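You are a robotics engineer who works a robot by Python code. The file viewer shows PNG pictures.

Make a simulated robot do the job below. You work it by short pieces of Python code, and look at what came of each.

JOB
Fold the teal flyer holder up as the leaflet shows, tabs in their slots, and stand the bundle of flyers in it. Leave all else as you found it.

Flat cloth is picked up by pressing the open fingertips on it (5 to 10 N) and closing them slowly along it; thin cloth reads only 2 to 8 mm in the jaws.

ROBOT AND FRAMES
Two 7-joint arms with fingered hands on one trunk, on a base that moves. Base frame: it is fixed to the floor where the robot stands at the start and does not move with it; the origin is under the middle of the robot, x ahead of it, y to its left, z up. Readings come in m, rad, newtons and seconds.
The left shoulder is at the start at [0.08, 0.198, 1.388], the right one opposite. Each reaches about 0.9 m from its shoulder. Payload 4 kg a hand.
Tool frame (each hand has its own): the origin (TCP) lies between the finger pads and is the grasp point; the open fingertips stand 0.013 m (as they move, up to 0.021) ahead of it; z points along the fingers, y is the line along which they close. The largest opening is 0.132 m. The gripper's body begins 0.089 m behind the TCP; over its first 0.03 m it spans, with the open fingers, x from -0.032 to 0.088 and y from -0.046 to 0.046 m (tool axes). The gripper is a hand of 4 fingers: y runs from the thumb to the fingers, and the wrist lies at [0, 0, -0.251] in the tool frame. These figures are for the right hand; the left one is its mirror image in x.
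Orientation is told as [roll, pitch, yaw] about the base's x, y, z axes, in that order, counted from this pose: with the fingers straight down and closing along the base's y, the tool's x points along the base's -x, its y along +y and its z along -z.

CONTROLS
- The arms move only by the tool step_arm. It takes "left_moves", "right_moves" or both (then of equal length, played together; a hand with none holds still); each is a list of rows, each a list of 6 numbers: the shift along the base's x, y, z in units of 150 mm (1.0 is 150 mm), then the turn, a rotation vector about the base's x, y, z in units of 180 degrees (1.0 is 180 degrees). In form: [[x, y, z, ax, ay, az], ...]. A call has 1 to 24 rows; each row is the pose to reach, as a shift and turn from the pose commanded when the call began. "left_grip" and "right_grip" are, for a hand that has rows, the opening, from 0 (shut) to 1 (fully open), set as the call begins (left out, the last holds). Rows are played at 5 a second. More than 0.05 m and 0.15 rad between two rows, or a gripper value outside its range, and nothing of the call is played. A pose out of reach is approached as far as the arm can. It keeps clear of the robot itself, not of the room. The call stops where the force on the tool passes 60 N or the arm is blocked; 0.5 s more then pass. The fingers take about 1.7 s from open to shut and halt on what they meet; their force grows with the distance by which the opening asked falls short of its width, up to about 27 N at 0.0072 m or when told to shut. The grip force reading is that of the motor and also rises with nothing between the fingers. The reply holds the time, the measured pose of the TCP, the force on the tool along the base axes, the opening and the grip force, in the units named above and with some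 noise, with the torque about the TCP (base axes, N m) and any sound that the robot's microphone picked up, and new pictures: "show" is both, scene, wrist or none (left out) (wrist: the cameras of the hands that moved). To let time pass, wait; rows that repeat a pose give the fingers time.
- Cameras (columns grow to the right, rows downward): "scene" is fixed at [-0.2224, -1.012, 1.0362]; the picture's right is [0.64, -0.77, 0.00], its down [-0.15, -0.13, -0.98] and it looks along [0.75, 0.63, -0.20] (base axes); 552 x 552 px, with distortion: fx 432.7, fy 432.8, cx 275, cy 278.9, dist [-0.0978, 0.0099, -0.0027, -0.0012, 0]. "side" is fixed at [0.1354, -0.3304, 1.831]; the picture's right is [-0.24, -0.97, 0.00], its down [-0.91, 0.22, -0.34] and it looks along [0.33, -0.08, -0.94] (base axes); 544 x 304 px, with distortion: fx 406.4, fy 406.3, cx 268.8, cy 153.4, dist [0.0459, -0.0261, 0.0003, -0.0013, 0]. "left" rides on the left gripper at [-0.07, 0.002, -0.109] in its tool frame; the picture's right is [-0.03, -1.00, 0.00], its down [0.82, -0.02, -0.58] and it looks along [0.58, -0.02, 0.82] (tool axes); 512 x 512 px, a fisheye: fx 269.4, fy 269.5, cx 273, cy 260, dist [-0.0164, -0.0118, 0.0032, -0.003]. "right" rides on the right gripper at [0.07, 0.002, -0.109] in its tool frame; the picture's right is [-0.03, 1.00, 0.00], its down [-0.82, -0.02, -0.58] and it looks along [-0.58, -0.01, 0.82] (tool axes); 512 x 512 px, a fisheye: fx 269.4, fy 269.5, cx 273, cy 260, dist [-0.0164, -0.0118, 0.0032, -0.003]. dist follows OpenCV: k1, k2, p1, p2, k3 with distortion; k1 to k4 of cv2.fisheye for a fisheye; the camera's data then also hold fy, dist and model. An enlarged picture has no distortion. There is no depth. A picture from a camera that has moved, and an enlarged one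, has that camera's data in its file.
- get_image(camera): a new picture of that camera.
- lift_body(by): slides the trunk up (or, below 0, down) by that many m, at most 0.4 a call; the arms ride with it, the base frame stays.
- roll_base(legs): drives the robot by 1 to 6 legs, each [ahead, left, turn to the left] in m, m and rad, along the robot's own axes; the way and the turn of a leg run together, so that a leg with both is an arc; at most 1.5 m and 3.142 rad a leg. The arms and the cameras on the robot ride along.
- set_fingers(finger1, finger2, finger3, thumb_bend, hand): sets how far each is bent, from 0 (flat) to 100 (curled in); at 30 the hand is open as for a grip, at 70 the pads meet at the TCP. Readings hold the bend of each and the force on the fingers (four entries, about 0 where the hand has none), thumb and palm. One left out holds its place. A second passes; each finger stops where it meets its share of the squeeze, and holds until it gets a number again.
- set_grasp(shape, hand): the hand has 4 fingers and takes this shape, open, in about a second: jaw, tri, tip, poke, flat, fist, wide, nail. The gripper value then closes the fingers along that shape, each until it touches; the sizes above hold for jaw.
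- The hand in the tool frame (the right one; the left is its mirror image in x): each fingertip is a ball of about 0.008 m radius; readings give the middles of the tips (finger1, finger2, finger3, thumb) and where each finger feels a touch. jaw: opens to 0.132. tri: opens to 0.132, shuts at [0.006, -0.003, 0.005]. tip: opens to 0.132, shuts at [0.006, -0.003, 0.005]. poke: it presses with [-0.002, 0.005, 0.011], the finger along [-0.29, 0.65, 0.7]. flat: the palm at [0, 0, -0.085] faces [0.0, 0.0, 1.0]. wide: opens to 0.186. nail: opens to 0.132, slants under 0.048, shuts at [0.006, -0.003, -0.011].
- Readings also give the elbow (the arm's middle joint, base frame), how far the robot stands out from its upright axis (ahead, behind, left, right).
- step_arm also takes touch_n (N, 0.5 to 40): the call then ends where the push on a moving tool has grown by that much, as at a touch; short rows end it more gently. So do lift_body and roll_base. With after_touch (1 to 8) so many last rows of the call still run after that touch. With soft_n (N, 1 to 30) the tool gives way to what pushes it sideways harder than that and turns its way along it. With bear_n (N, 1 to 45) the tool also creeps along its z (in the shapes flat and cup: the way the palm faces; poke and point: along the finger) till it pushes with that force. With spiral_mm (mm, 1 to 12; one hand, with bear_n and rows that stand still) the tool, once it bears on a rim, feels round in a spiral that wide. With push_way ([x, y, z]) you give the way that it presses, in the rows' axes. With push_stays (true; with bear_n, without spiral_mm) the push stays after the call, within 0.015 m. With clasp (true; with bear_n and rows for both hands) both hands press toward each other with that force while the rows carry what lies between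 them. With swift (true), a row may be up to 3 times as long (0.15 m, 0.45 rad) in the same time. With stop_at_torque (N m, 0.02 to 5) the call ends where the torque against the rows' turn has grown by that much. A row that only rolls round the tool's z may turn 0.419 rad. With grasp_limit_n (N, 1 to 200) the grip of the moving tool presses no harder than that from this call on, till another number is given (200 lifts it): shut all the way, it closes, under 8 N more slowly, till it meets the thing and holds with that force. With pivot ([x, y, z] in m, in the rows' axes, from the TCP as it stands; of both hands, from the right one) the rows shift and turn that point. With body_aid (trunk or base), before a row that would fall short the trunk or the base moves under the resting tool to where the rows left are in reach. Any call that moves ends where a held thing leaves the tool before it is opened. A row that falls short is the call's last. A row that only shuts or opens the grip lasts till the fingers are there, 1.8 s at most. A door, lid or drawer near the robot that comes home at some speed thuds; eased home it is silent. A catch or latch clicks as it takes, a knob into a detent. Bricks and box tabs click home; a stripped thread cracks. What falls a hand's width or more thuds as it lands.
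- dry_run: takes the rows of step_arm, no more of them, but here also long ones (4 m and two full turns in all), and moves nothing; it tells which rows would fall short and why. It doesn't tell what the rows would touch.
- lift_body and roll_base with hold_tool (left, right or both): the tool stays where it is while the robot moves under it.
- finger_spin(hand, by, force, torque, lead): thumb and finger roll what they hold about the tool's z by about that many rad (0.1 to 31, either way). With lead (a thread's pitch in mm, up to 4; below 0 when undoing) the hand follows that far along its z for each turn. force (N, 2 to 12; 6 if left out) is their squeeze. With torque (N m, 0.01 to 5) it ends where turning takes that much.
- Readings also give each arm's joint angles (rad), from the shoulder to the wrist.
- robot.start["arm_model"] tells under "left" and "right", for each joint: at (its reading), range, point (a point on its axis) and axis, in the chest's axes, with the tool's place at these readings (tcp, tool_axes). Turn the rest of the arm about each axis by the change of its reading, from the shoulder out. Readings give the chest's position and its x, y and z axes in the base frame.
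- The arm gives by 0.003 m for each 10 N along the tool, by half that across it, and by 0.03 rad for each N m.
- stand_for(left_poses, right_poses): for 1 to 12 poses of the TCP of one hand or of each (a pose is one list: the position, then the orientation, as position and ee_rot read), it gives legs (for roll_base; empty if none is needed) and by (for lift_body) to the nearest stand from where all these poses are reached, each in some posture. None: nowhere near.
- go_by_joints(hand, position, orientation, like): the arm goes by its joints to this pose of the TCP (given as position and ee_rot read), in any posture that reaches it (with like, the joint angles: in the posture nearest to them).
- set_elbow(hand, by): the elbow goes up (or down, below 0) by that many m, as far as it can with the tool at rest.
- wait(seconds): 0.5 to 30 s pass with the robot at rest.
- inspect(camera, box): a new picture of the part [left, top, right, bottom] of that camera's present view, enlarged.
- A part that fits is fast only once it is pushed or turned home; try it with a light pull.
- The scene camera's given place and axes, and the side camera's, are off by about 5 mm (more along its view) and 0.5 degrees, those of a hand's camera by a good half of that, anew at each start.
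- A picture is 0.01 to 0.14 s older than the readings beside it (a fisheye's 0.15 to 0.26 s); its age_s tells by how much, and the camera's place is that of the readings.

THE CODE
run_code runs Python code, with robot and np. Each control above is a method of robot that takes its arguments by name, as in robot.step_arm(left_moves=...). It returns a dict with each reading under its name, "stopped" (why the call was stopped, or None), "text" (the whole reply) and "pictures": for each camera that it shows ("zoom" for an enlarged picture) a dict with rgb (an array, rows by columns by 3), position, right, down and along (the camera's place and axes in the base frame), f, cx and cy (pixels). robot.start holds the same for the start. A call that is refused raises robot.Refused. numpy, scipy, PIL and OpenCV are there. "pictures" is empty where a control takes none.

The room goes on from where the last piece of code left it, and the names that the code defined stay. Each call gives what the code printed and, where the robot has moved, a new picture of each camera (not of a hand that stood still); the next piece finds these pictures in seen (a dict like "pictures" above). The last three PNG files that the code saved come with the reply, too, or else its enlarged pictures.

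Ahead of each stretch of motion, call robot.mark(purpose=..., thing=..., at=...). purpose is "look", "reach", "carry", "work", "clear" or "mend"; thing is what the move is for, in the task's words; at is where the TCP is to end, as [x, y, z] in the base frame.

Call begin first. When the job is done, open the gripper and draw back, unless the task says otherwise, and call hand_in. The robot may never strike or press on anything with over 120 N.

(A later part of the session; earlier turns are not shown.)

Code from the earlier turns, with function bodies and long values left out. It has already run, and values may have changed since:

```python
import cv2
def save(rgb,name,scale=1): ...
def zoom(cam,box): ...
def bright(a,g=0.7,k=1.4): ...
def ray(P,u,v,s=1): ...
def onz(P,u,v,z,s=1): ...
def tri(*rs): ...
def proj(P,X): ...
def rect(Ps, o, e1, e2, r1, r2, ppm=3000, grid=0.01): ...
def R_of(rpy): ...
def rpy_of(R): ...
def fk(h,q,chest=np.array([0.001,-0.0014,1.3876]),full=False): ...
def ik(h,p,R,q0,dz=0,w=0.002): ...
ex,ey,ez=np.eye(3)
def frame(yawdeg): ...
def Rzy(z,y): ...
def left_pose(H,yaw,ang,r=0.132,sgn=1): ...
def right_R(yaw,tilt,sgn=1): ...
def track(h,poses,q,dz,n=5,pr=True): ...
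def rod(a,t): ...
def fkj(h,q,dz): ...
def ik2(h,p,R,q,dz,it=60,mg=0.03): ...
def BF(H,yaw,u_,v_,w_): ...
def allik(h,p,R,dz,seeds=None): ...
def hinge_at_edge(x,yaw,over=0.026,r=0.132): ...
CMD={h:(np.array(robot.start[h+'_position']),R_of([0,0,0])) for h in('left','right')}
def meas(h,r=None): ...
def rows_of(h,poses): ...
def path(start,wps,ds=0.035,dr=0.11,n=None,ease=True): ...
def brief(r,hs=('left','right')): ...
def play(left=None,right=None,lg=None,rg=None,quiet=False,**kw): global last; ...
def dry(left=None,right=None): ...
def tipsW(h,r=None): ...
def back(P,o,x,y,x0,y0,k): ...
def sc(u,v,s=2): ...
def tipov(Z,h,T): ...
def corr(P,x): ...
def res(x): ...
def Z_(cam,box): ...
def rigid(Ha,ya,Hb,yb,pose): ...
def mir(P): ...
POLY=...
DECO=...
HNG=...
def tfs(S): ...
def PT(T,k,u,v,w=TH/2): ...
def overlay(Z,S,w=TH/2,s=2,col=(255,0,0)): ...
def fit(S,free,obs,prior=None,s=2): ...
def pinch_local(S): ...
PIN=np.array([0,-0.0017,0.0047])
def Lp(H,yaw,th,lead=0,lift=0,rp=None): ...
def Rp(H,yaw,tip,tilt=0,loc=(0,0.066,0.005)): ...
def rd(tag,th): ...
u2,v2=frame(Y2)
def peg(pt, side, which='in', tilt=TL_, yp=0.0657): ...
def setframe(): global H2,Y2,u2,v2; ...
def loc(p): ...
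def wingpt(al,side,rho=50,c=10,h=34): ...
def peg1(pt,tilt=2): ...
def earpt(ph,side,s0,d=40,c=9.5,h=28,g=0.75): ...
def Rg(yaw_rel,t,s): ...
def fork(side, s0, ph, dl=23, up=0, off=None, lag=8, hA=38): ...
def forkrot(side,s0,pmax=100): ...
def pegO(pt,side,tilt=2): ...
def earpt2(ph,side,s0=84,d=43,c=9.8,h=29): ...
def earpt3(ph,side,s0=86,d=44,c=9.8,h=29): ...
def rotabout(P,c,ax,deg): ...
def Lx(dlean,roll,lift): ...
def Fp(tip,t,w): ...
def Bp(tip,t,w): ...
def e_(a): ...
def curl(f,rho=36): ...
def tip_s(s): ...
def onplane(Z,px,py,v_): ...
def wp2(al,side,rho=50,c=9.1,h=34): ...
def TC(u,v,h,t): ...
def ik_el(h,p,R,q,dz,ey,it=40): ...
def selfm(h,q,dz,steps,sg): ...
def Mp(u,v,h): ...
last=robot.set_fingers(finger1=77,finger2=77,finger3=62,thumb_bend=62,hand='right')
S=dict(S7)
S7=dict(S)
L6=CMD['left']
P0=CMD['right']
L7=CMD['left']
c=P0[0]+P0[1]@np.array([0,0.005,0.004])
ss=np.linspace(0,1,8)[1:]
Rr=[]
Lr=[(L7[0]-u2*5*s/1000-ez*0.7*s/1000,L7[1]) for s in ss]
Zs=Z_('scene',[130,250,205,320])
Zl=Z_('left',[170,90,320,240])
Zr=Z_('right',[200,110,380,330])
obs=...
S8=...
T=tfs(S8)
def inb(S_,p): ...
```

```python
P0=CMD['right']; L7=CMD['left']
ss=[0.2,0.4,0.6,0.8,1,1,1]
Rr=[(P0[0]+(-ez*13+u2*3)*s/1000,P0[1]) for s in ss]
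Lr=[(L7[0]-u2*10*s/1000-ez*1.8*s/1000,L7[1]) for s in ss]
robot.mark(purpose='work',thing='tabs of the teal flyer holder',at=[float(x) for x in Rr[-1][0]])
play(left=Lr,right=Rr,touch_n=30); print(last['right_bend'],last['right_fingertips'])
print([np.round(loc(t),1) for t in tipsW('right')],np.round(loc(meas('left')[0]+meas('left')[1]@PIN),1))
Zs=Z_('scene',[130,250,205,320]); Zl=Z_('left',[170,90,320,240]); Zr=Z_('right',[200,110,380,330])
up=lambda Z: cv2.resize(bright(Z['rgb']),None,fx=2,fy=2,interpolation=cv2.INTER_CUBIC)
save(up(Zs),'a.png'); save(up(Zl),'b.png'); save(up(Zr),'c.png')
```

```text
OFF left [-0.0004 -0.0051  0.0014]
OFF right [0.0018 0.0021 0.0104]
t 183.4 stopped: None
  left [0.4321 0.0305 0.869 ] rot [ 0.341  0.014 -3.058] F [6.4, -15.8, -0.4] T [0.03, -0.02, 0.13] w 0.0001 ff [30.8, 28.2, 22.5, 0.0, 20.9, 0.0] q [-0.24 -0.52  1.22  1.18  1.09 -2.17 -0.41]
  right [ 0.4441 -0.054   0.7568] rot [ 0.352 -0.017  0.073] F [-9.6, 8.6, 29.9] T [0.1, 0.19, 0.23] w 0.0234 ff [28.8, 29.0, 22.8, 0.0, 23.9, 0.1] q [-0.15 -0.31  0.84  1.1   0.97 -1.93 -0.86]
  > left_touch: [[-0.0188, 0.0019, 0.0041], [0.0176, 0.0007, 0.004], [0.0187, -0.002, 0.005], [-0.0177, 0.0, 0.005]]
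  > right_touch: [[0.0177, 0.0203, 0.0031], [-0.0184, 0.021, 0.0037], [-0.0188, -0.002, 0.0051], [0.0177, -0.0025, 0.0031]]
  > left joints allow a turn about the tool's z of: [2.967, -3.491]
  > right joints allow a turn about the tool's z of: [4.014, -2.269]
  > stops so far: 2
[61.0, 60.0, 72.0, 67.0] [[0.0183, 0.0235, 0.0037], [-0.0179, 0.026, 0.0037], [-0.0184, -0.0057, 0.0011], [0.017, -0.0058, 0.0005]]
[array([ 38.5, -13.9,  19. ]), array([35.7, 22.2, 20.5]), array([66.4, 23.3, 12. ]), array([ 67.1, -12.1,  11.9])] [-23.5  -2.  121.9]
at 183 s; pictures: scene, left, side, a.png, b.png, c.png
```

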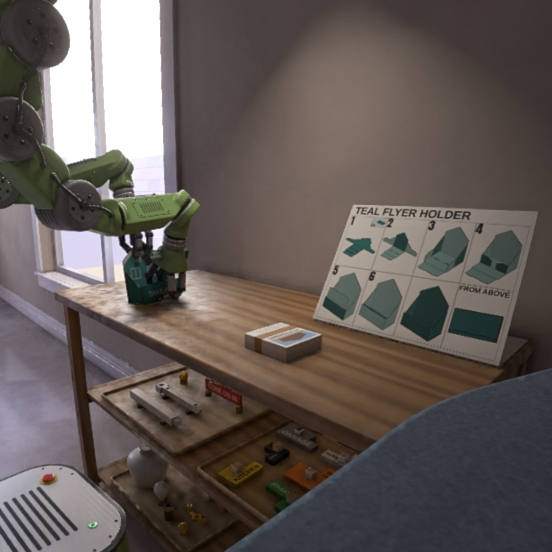

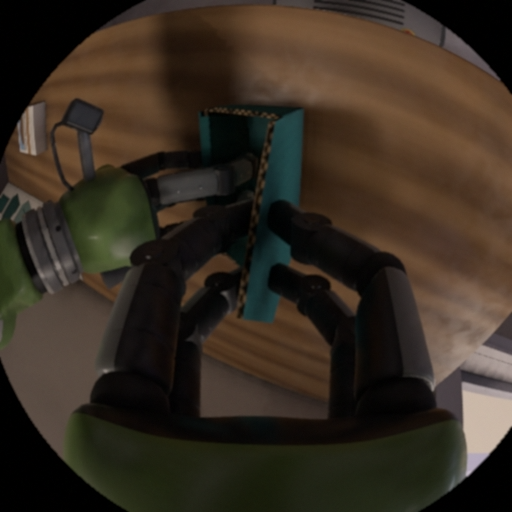

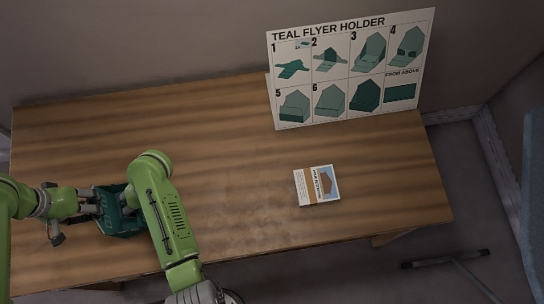

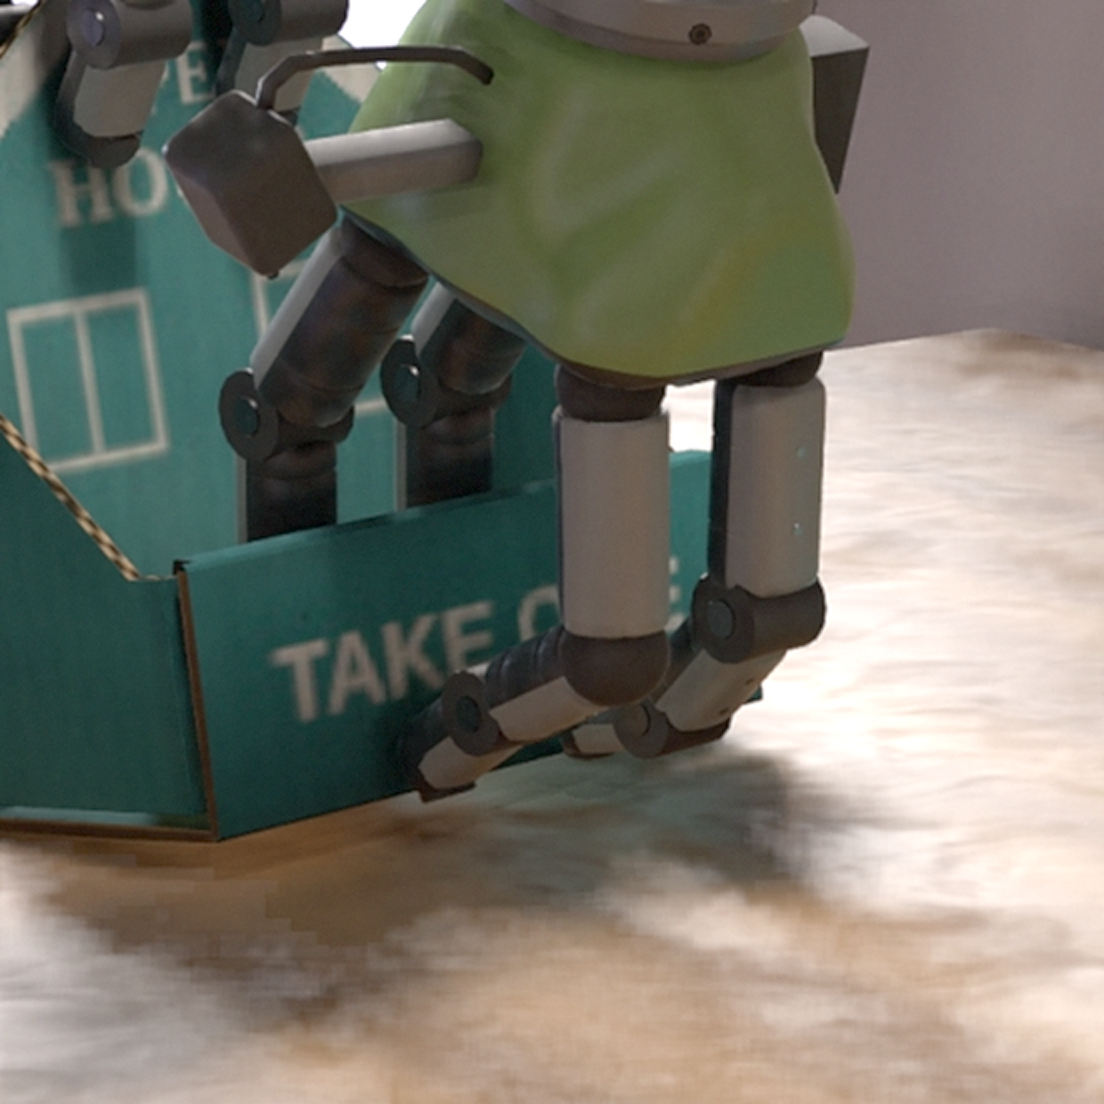

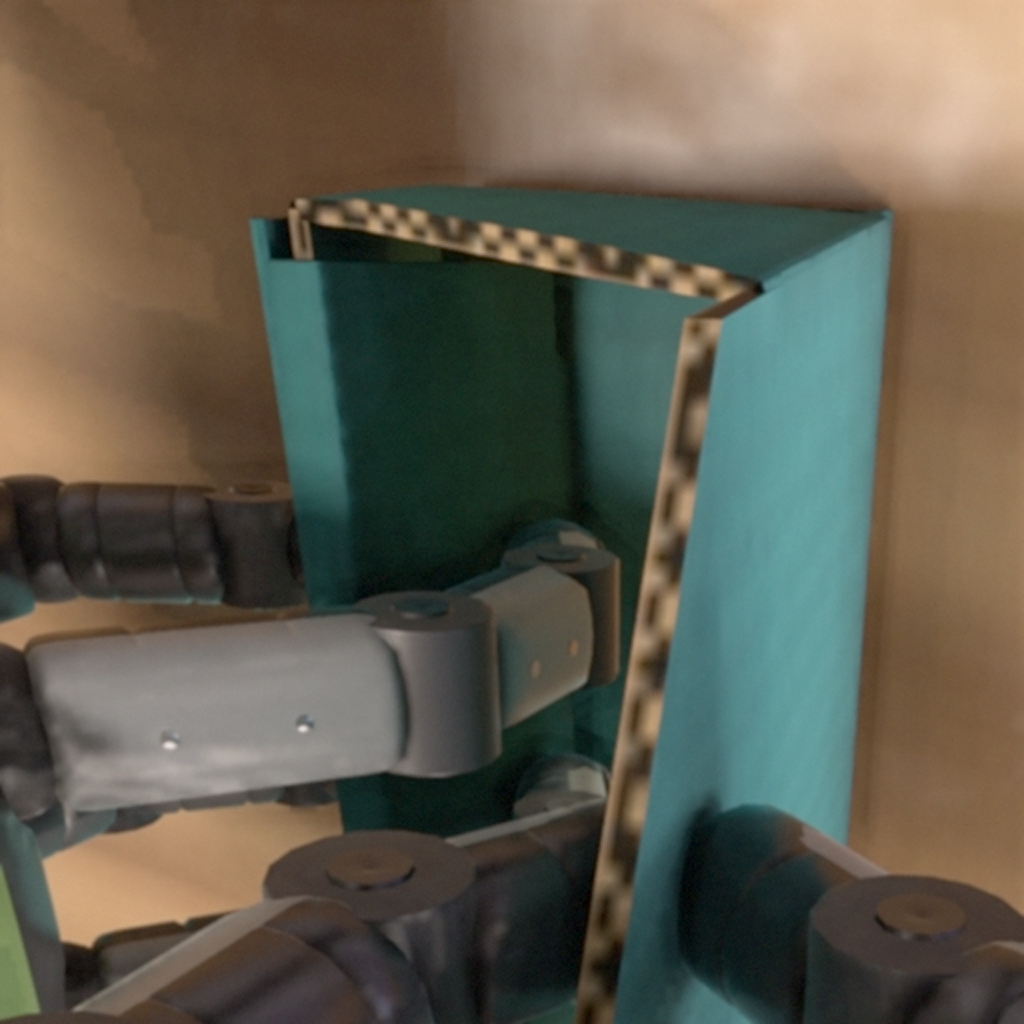

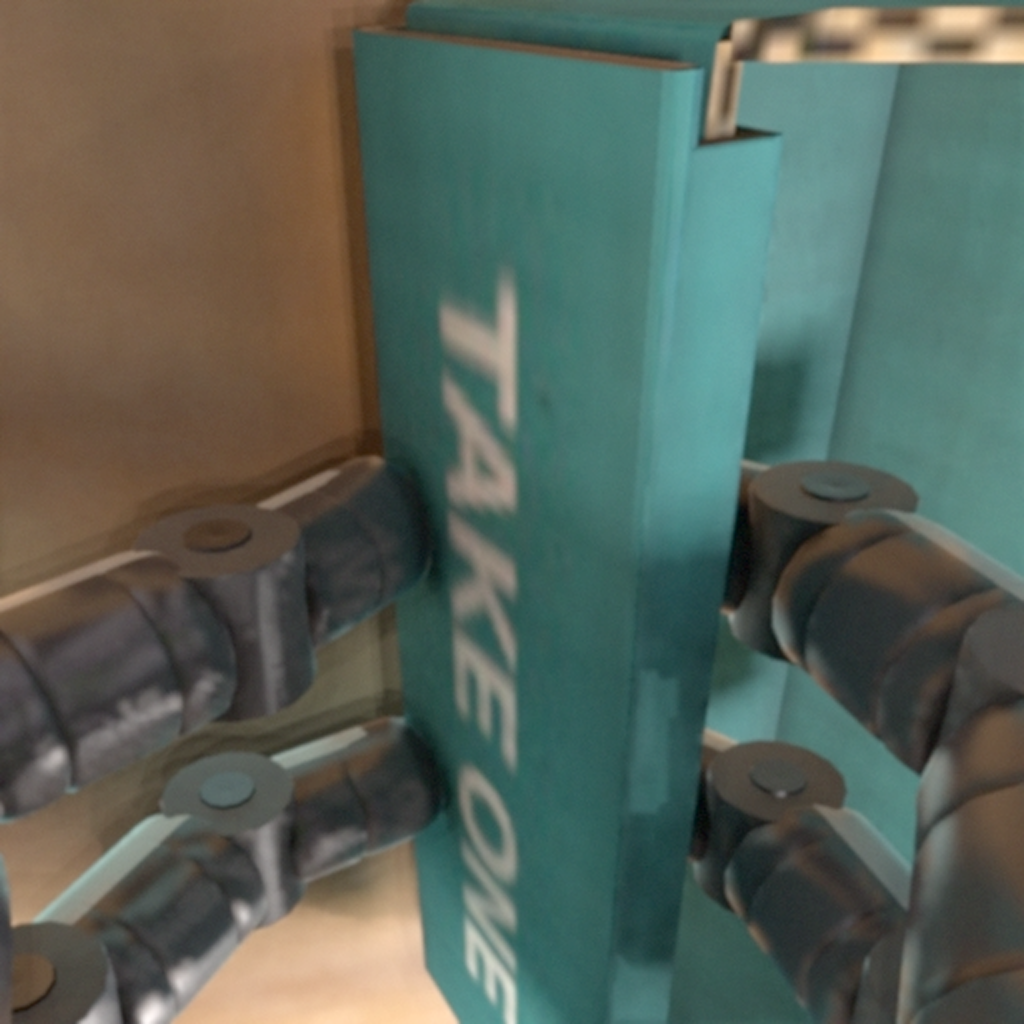

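```python
import inspect as _i
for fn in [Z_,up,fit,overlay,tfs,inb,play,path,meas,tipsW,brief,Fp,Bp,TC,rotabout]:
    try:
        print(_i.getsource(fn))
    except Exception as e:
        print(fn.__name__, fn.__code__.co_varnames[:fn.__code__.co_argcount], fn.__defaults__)
print(PT.keys() if isinstance(PT,dict) else PT)
print(S8)
Za=Z_('scene',[130,250,205,320]); Zb=Z_('left',[170,90,320,240]); Zc=Z_('right',[200,110,380,330])
```

```text
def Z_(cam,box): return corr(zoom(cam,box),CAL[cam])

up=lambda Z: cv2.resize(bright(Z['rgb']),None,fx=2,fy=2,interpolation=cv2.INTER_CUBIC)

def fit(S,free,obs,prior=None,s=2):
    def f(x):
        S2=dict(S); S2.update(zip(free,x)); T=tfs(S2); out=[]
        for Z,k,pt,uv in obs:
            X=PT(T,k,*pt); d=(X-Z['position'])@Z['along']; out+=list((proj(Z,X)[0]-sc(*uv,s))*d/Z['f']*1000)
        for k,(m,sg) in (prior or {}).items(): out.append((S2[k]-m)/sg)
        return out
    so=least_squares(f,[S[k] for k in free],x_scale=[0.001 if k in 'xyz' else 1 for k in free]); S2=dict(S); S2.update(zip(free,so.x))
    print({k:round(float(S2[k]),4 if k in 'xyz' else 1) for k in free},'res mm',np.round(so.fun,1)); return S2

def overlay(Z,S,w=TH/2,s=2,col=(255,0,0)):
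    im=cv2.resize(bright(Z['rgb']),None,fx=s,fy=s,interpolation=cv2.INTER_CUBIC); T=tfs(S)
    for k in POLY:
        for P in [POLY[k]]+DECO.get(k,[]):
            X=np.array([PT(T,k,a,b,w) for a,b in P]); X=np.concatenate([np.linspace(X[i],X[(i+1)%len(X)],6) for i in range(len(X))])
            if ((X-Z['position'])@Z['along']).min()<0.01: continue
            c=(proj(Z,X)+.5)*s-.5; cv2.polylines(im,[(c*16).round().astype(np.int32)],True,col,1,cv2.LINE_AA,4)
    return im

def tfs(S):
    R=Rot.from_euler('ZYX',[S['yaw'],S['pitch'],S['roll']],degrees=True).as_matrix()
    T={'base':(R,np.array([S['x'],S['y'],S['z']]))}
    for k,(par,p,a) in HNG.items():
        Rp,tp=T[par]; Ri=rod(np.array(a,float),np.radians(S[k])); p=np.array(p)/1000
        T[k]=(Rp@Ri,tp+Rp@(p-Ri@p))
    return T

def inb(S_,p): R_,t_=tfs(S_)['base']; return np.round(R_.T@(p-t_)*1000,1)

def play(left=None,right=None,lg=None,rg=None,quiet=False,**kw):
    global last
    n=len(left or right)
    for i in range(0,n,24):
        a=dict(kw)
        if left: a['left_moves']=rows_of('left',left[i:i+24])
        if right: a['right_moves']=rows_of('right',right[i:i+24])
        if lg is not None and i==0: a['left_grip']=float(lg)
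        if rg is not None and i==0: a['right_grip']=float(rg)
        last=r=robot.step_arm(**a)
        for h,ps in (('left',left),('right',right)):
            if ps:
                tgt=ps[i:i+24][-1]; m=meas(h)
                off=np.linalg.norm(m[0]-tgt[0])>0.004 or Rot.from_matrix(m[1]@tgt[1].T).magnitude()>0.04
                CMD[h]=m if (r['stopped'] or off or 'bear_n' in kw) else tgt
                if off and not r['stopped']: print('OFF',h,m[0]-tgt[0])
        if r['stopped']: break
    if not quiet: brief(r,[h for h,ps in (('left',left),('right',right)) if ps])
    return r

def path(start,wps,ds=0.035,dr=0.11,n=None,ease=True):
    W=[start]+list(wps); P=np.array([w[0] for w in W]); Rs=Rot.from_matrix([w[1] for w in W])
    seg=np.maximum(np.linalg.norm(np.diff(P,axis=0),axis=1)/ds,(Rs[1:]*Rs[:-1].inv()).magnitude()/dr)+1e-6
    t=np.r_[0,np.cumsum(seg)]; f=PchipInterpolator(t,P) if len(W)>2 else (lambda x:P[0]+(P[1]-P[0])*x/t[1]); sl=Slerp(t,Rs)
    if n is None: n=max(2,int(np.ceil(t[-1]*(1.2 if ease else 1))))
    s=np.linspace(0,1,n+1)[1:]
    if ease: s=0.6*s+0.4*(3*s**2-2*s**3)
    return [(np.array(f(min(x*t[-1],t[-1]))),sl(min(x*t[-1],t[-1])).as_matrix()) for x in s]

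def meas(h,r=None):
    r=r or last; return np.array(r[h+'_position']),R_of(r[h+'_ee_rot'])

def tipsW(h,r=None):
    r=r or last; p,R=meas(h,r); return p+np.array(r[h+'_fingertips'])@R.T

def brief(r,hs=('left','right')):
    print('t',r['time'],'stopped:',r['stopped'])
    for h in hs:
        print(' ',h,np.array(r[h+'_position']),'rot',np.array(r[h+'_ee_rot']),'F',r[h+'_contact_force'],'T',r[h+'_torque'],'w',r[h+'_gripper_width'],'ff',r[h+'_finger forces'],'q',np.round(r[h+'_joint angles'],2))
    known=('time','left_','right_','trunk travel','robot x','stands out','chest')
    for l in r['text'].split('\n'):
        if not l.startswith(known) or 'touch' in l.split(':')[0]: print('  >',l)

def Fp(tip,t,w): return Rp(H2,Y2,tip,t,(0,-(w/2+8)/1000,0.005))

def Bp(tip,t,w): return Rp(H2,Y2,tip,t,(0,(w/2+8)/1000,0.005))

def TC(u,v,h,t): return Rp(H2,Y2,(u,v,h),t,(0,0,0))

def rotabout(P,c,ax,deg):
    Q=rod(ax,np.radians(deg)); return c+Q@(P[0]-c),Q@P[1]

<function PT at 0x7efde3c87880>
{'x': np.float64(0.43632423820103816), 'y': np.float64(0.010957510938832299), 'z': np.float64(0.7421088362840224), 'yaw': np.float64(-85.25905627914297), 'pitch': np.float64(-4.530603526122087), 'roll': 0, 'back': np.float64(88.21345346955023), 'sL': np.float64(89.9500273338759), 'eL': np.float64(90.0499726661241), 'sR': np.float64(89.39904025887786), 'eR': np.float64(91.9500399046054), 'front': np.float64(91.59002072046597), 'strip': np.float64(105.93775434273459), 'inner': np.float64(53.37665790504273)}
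at 183 s; pictures: 348_zoom.png, 349_zoom.png, 350_zoom.png
```

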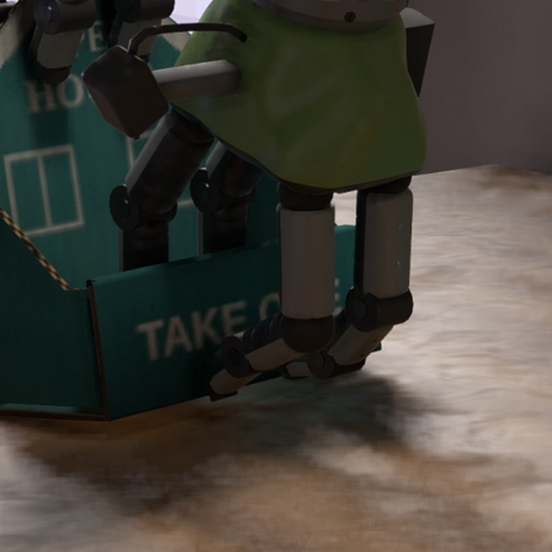

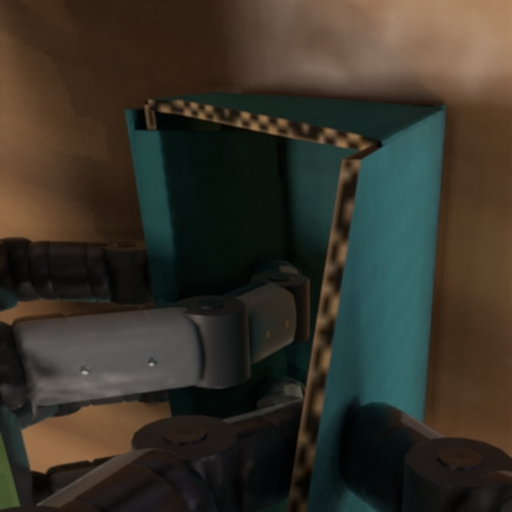

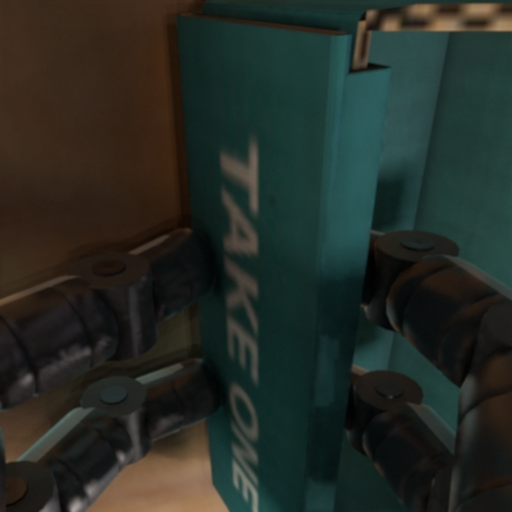

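```python
print(POLY); print(HNG); print(DECO)
Zb=Z_('left',[190,100,290,200]); Zc=Z_('right',[270,105,370,205])
save(np.hstack([up(Zb),overlay(Zb,S8)]),'a.png'); save(np.hstack([up(Zc),overlay(Zc,S8)]),'b.png')
print(last['text'])
```

```text
{'base': [(0, -65.3), (70, -65.3), (70, 65.3), (0, 65.3)], 'back': [(0, -63.8), (0, 63.8), (-114, 63.8), (-168.8, 0), (-114, -63.8)], 'sL': [(-2.3, 63.8), (-2.3, 129), (-45, 129), (-45, 121), (-93.5, 63.8)], 'eL': [(-2.3, 129), (-2.3, 177.5), (-6.3, 181.2), (-31, 181.2), (-44, 157), (-45, 129)], 'sR': [(-2.3, -63.8), (-2.3, -129), (-45, -129), (-45, -121), (-93.5, -63.8)], 'eR': [(-2.3, -129), (-2.3, -177.5), (-6.3, -181.2), (-31, -181.2), (-44, -157), (-45, -129)], 'front': [(70, -65.3), (118.4, -65.3), (118.4, 65.3), (70, 65.3)], 'strip': [(118.4, -61.2), (125, -61.2), (125, 61.2), (118.4, 61.2)], 'inner': [(125, -61), (170.6, -58.4), (170.6, -46.8), (173.6, -45), (173.6, -19), (170.6, -17), (170.6, 17), (173.6, 19), (173.6, 45), (170.6, 46.8), (170.6, 58.4), (125, 61)]}
{'back': ('base', (0, 0, 0), (0, 1, 0)), 'sL': ('back', (0, 63.8, 0), (1, 0, 0)), 'eL': ('sL', (0, 129, 0), (1, 0, 0)), 'sR': ('back', (0, -63.8, 0), (-1, 0, 0)), 'eR': ('sR', (0, -129, 0), (-1, 0, 0)), 'front': ('base', (70, 0, 0), (0, -1, 0)), 'strip': ('front', (118.4, 0, 0), (0, -1, 0)), 'inner': ('strip', (125, 0, 0), (0, -1, 0))}
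{'back': [[(-91, 12.3), (-59.8, 12.3), (-59.8, 44.1), (-91, 44.1)], [(-91, -12.3), (-59.8, -12.3), (-59.8, -44.1), (-91, -44.1)]], 'base': [[(61, 16.2), (65.8, 16.2), (65.8, 48), (61, 48)], [(61, -16.2), (65.8, -16.2), (65.8, -48), (61, -48)]]}
time: 183.4
left_position: [0.4321, 0.0305, 0.869]
left_ee_rot: [0.341, 0.014, -3.058]
left_contact_force: [6.4, -15.8, -0.4]
left_mean force: [6.49, -14.65, -0.07]
left_torque: [0.03, -0.02, 0.13]
left_gripper_width: 0.0001
left_finger_force: 26.1
left_shape: jaw
left_bend: [71.0, 71.0, 71.0, 71.0]
left_finger forces: [30.8, 28.2, 22.5, 0.0, 20.9, 0.0]
left_fingertips: [[-0.0176, 0.0061, 0.005], [0.0183, 0.006, 0.0043], [0.0182, -0.0067, 0.004], [-0.0189, -0.0059, 0.0039]]
left_touch: [[-0.0188, 0.0019, 0.0041], [0.0176, 0.0007, 0.004], [0.0187, -0.002, 0.005], [-0.0177, 0.0, 0.005]]
left_joint angles: [-0.236, -0.522, 1.222, 1.182, 1.087, -2.175, -0.414]
left_elbow: [0.1282, 0.1843, 1.0453]
right_position: [0.4441, -0.054, 0.7568]
right_ee_rot: [0.352, -0.017, 0.073]
right_contact_force: [-9.6, 8.6, 29.9]
right_mean force: [-9.03, 9.05, 28.44]
right_torque: [0.1, 0.19, 0.23]
right_gripper_width: 0.0234
right_finger_force: 27.3
right_shape: jaw
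right_bend: [61.0, 60.0, 72.0, 67.0]
right_finger forces: [28.8, 29.0, 22.8, 0.0, 23.9, 0.1]
right_fingertips: [[0.0183, 0.0235, 0.0037], [-0.0179, 0.026, 0.0037], [-0.0184, -0.0057, 0.0011], [0.017, -0.0058, 0.0005]]
right_touch: [[0.0177, 0.0203, 0.0031], [-0.0184, 0.021, 0.0037], [-0.0188, -0.002, 0.0051], [0.0177, -0.0025, 0.0031]]
right_joint angles: [-0.154, -0.309, 0.84, 1.1, 0.974, -1.929, -0.855]
right_elbow: [0.1425, -0.1879, 1.0076]
left joints allow a turn about the tool's z of: [2.967, -3.491]
right joints allow a turn about the tool's z of: [4.014, -2.269]
trunk travel left (down, up): [-0.708, 0.132]
robot x, y, heading: [-0.0034, 0.0013, 0.002]
stands out: [0.507, 0.275, 0.281, 0.277]
chest position: [-0.0015, -0.0018, 1.2983]
chest axes: [[1.0, -0.0002, 0.0011], [0.0002, 1.0, 0.0011], [-0.0011, -0.0011, 1.0]]
stops so far: 2
at 183 s; pictures: none, as the robot has not moved
```

```python
import os
print(os.getcwd())
save(np.hstack([up(Zb),overlay(Zb,S8)]),'ov1.png'); save(np.hstack([up(Zc),overlay(Zc,S8)]),'ov2.png')
```

```text
/workdir/runs/start0
at 183 s; pictures: none, as the robot has not moved
```

View /workdir/runs/start0/ov1.png

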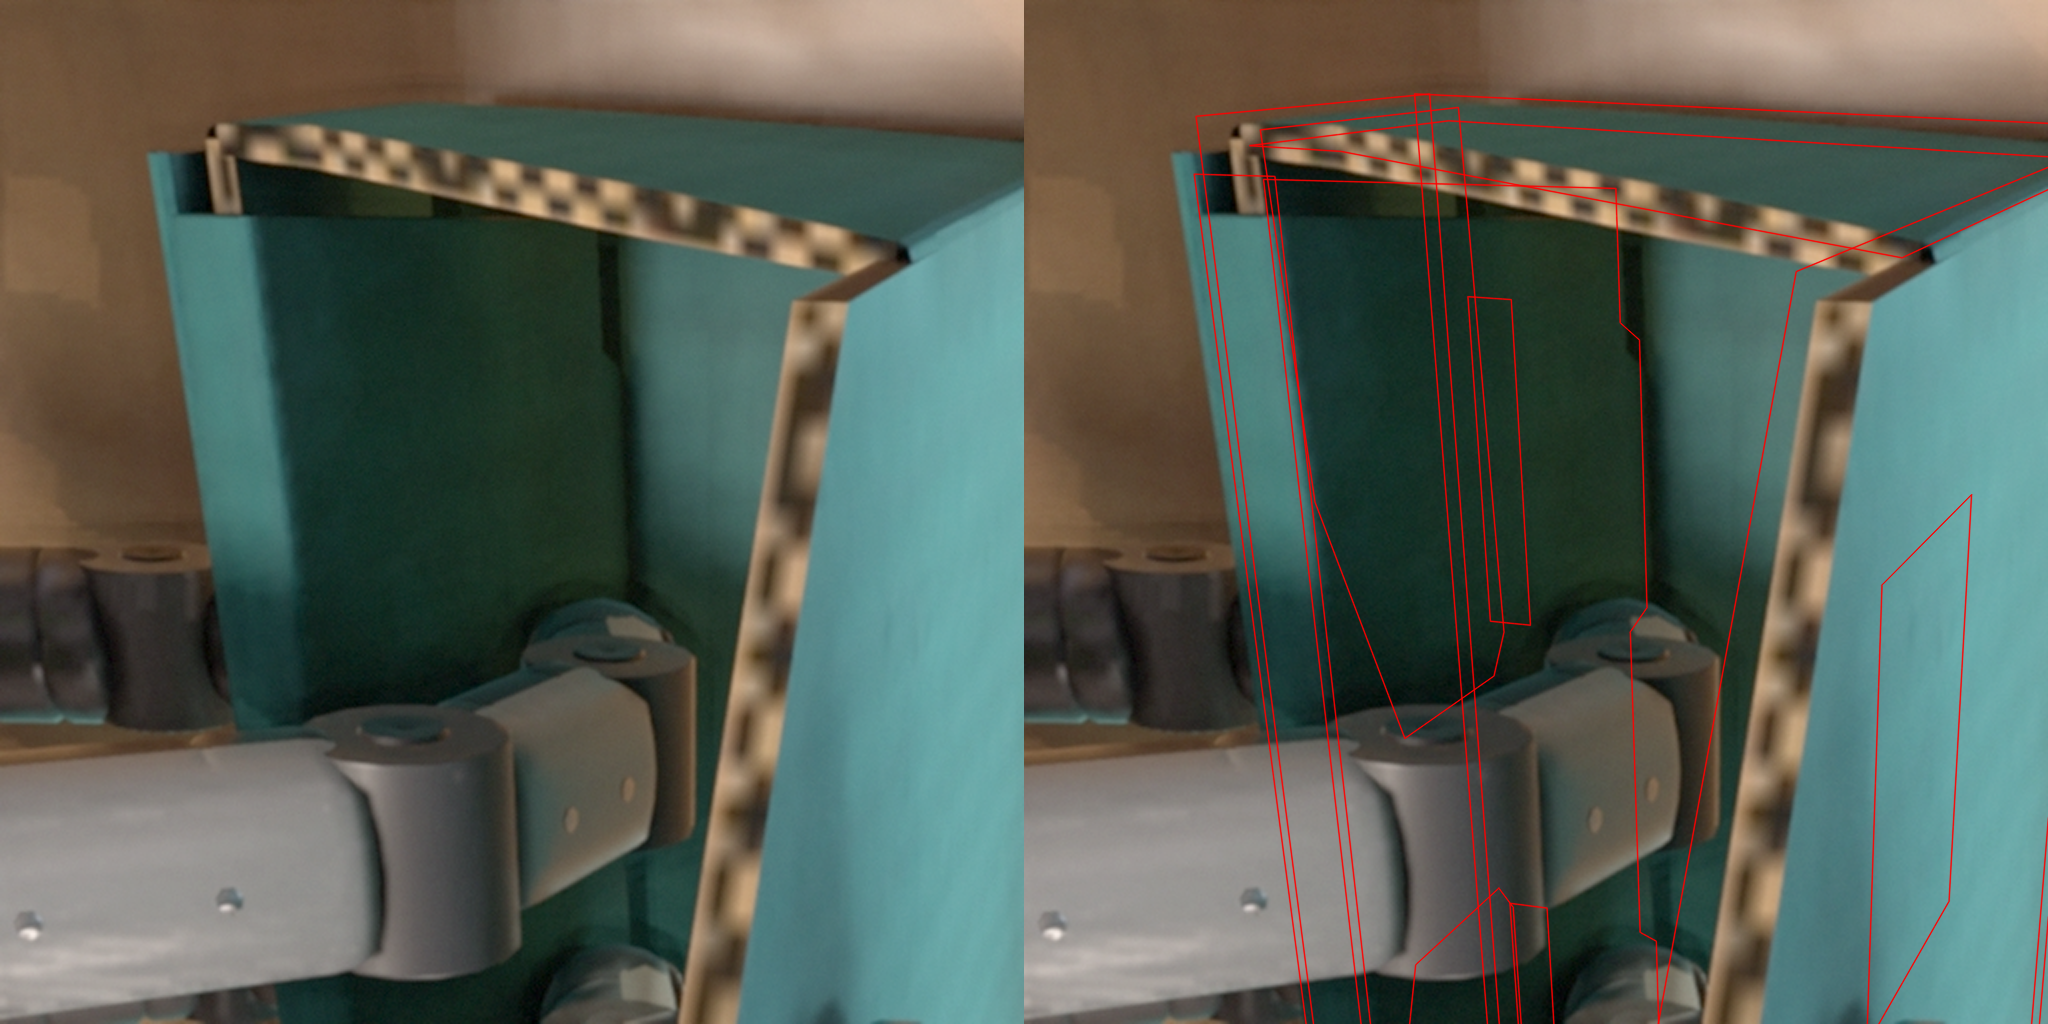

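View /workdir/runs/start0/ov2.png

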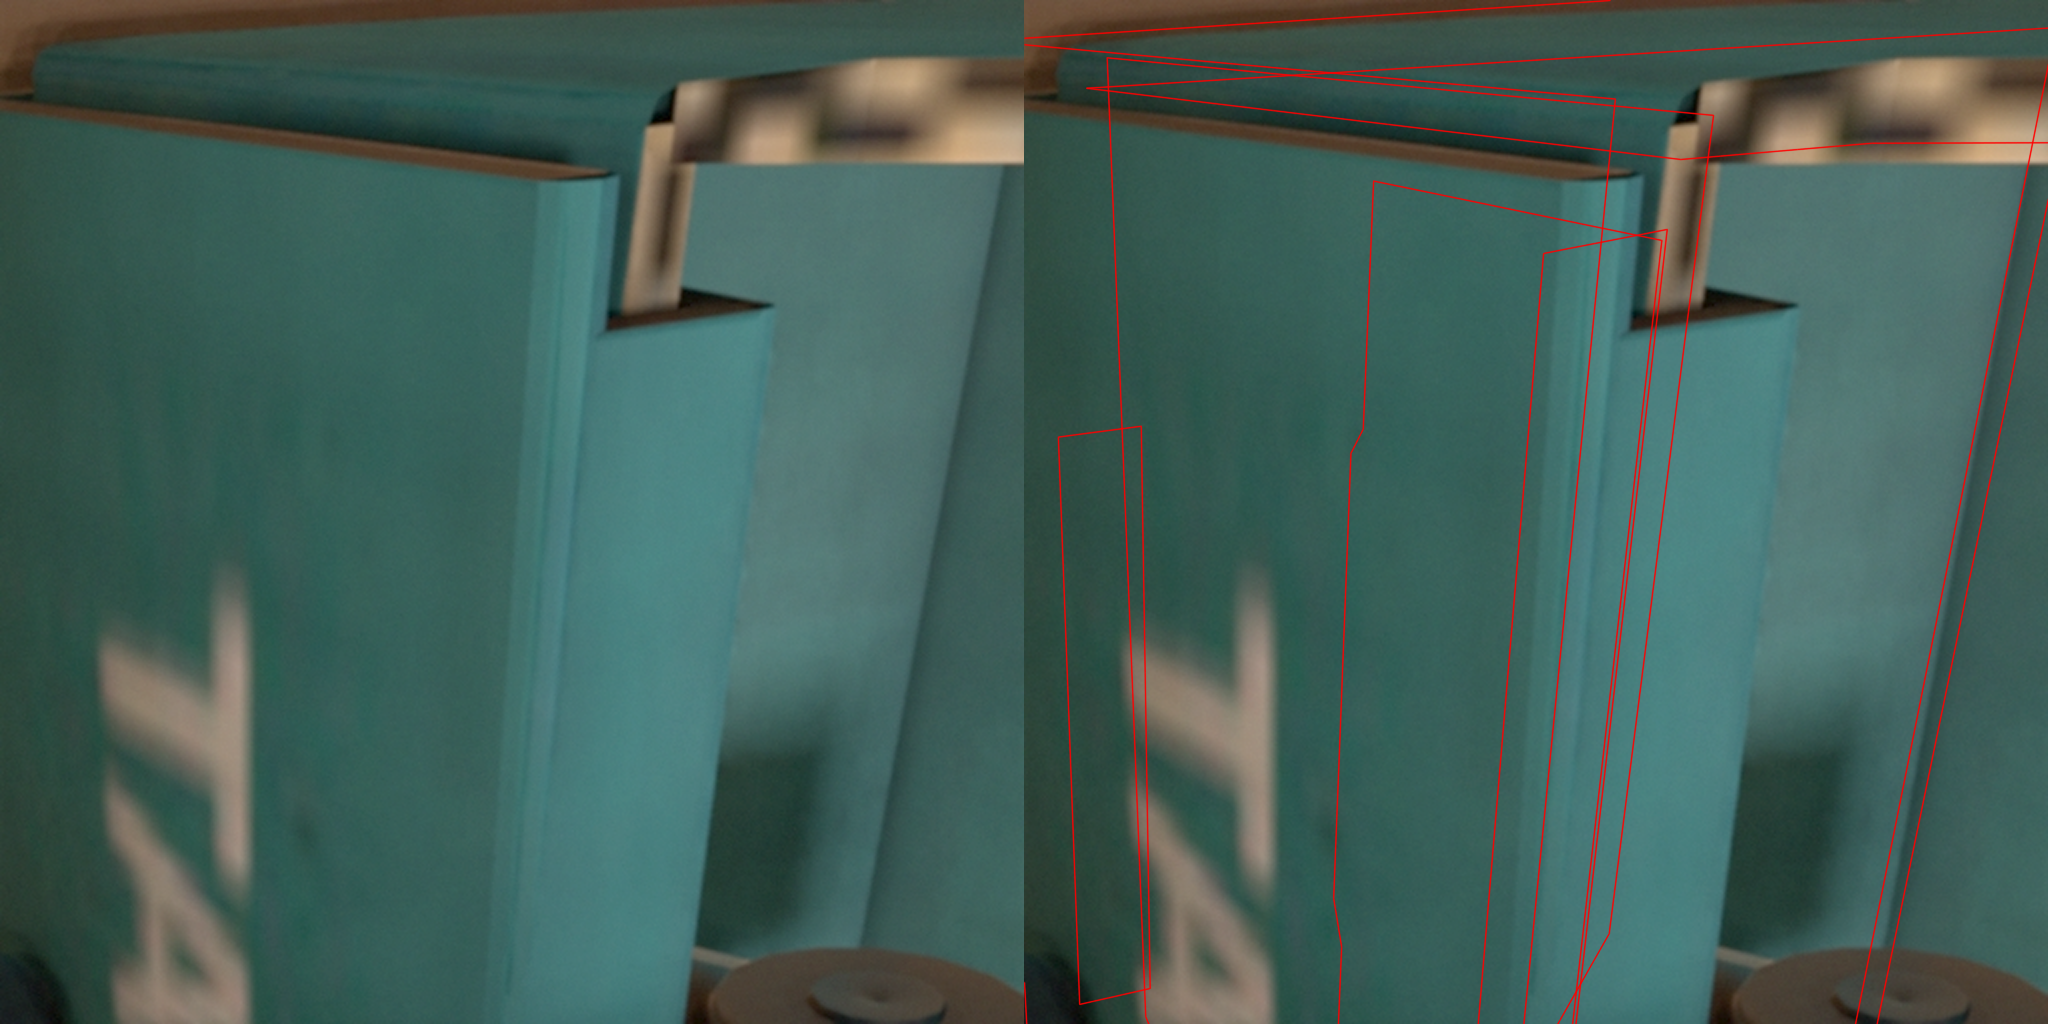

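```python
Zs=Z_('scene',[130,250,205,320])
obs=[(Zb,'front',(118.4,65.3,-1.1),(150,153)),(Zb,'strip',(125,61.2,-1.1),(255,215)),(Zb,'inner',(170.6,46.8,-1.1),(603,350)),(Zb,'inner',(173.6,45,-1.1),(622,365)),
     (Zb,'back',(-114,63.8,1.1),(793,300)),
     (Zc,'strip',(125,-61.2,-1.1),(773,305)),(Zc,'strip',(118.4,-61.2,-1.1),(608,330))]
S9=fit(S8,['x','y','yaw','pitch','back','front','strip','inner'],obs,prior={'pitch':(-5.5,1),'front':(91,2)})
T=tfs(S9)
print('tab',inb(S9,PT(T,'inner',173.6,30,0)),'hinge',inb(S9,PT(T,'inner',125,30,0)))
for h in ('left','right'):
    print(h,[list(inb(S9,p)) for p in tipsW(h)],[list(np.round(loc(p),1)) for p in tipsW(h)])
save(np.hstack([up(Zs),overlay(Zs,S9)]),'ov3.png')
```

```text
{'x': 0.3296, 'y': -0.0588, 'yaw': 2.5, 'pitch': -46.8, 'back': 162.0, 'front': 52.9, 'strip': 357.2, 'inner': -160.7} res mm [ 31.9  -1.2  18.8  -5.5   4.4   0.7   2.4   0.4  -7.1   0.7 -23.8  -4.2 -27.1  -4.3 -41.3 -19. ]
tab [86.3 30.  -1.8] hinge [103.4  30.   43.7]
left [[np.float64(151.4), np.float64(76.6), np.float64(19.9)], [np.float64(176.7), np.float64(78.4), np.float64(-5.5)], [np.float64(173.5), np.float64(90.4), np.float64(-7.8)], [np.float64(148.0), np.float64(88.2), np.float64(19.1)]] [[np.float64(-15.7), np.float64(-19.5), np.float64(124.0)], [np.float64(-16.8), np.float64(16.4), np.float64(125.1)], [np.float64(-28.9), np.float64(16.1), np.float64(121.1)], [np.float64(-27.3), np.float64(-21.0), np.float64(121.0)]]
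right [[np.float64(79.3), np.float64(22.6), np.float64(-56.7)], [np.float64(105.1), np.float64(26.0), np.float64(-82.0)], [np.float64(99.9), np.float64(-4.7), np.float64(-88.9)], [np.float64(75.7), np.float64(-6.0), np.float64(-63.2)]] [[np.float64(38.5), np.float64(-13.9), np.float64(19.0)], [np.float64(35.7), np.float64(22.2), np.float64(20.5)], [np.float64(66.4), np.float64(23.3), np.float64(12.0)], [np.float64(67.1), np.float64(-12.1), np.float64(11.9)]]
at 183 s; pictures: none, as the robot has not moved
```

View /workdir/runs/start0/ov3.png

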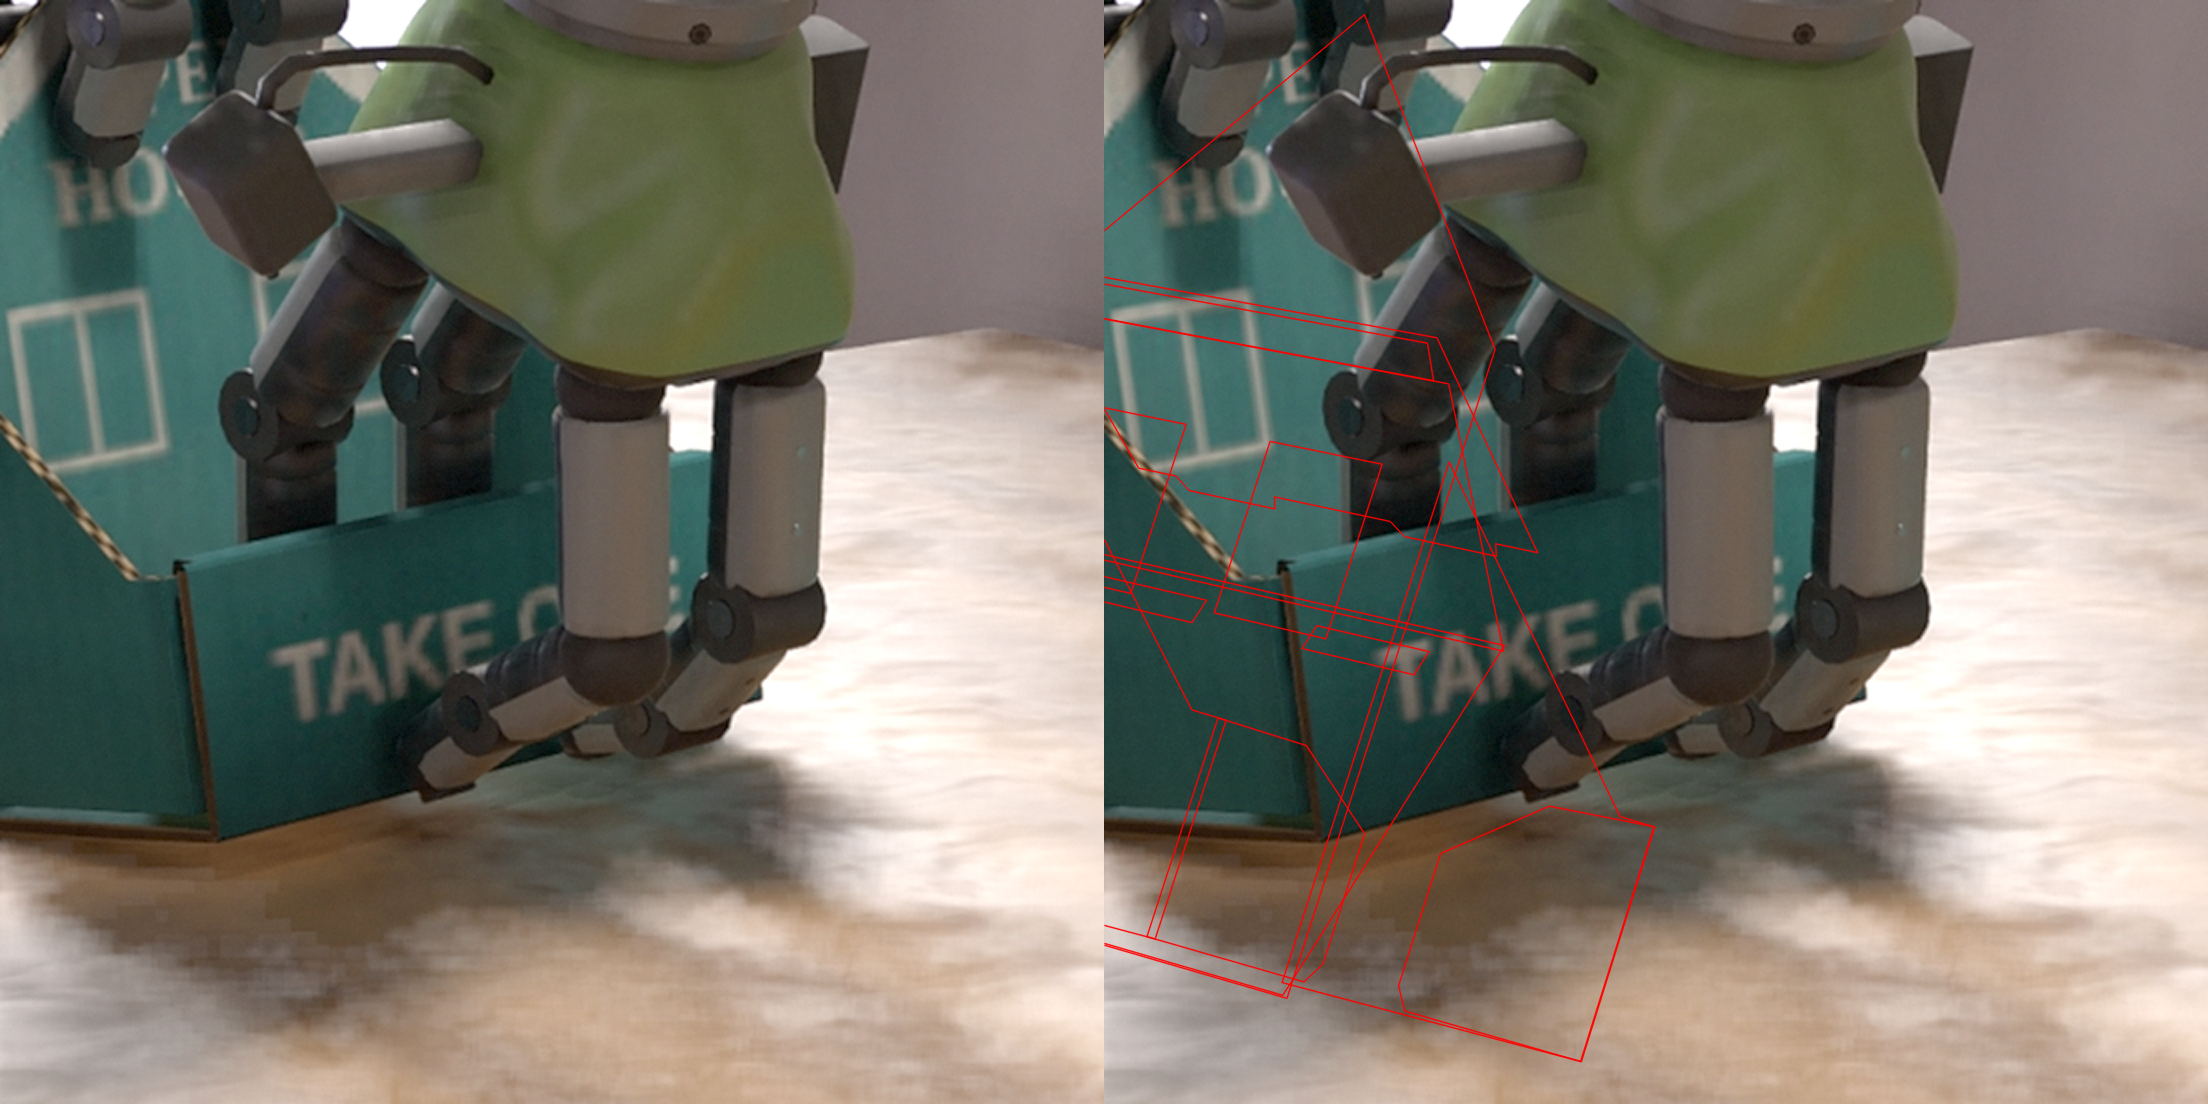

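```python
obs=[(Zb,'front',(118.4,-65.3,-1.1),(150,153)),(Zb,'strip',(125,-61.2,-1.1),(255,215)),(Zb,'inner',(170.6,-46.8,-1.1),(603,350)),(Zb,'inner',(173.6,-45,-1.1),(622,365)),
     (Zb,'back',(-114,-63.8,1.1),(793,300)),
     (Zc,'strip',(125,-61.2,-1.1),(773,305)),(Zc,'strip',(118.4,-61.2,-1.1),(608,330)),
     (Zs,'front',(70,-65.3,-1.1),(218,838)),(Zs,'front',(118.4,-65.3,-1.1),(190,570)),(Zs,'front',(70,65.3,-1.1),(762,697))]
S9=fit(S8,['x','y','yaw','pitch','back','front','strip','inner'],obs,prior={'pitch':(-5.5,1),'front':(91,2)})
T=tfs(S9)
print('tab',inb(S9,PT(T,'inner',173.6,30,0)),'hinge',inb(S9,PT(T,'inner',125,30,0)))
for h in ('left','right'):
    print(h,np.array([inb(S9,p) for p in tipsW(h)]).tolist())
save(np.hstack([overlay(Zb,S9),overlay(Zc,S9)]),'ov3.png')
```

```text
{'x': 0.4373, 'y': 0.0136, 'yaw': -84.2, 'pitch': -5.8, 'back': 89.6, 'front': 89.9, 'strip': 100.6, 'inner': 61.8} res mm [ 0.2 -0.1 -0.5 -0.1  0.  -0.1 -0.   0.1  0.  -0.3 -0.3  0.4  0.6  0.6  0.2  0.3 -0.7  0.4  0.2  0.2 -0.3 -0.5]
tab [48.8 30.   0.9] hinge [63.6 30.  47.2]
left [[2.4, -21.1, 124.4], [2.8, 14.7, 125.5], [-9.6, 14.9, 122.7], [-9.6, -22.2, 122.6]]
right [[45.8, -17.8, 14.5], [44.6, 18.5, 16.1], [74.3, 18.3, 4.5], [73.6, -17.1, 4.5]]
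at 183 s; pictures: none, as the robot has not moved
```

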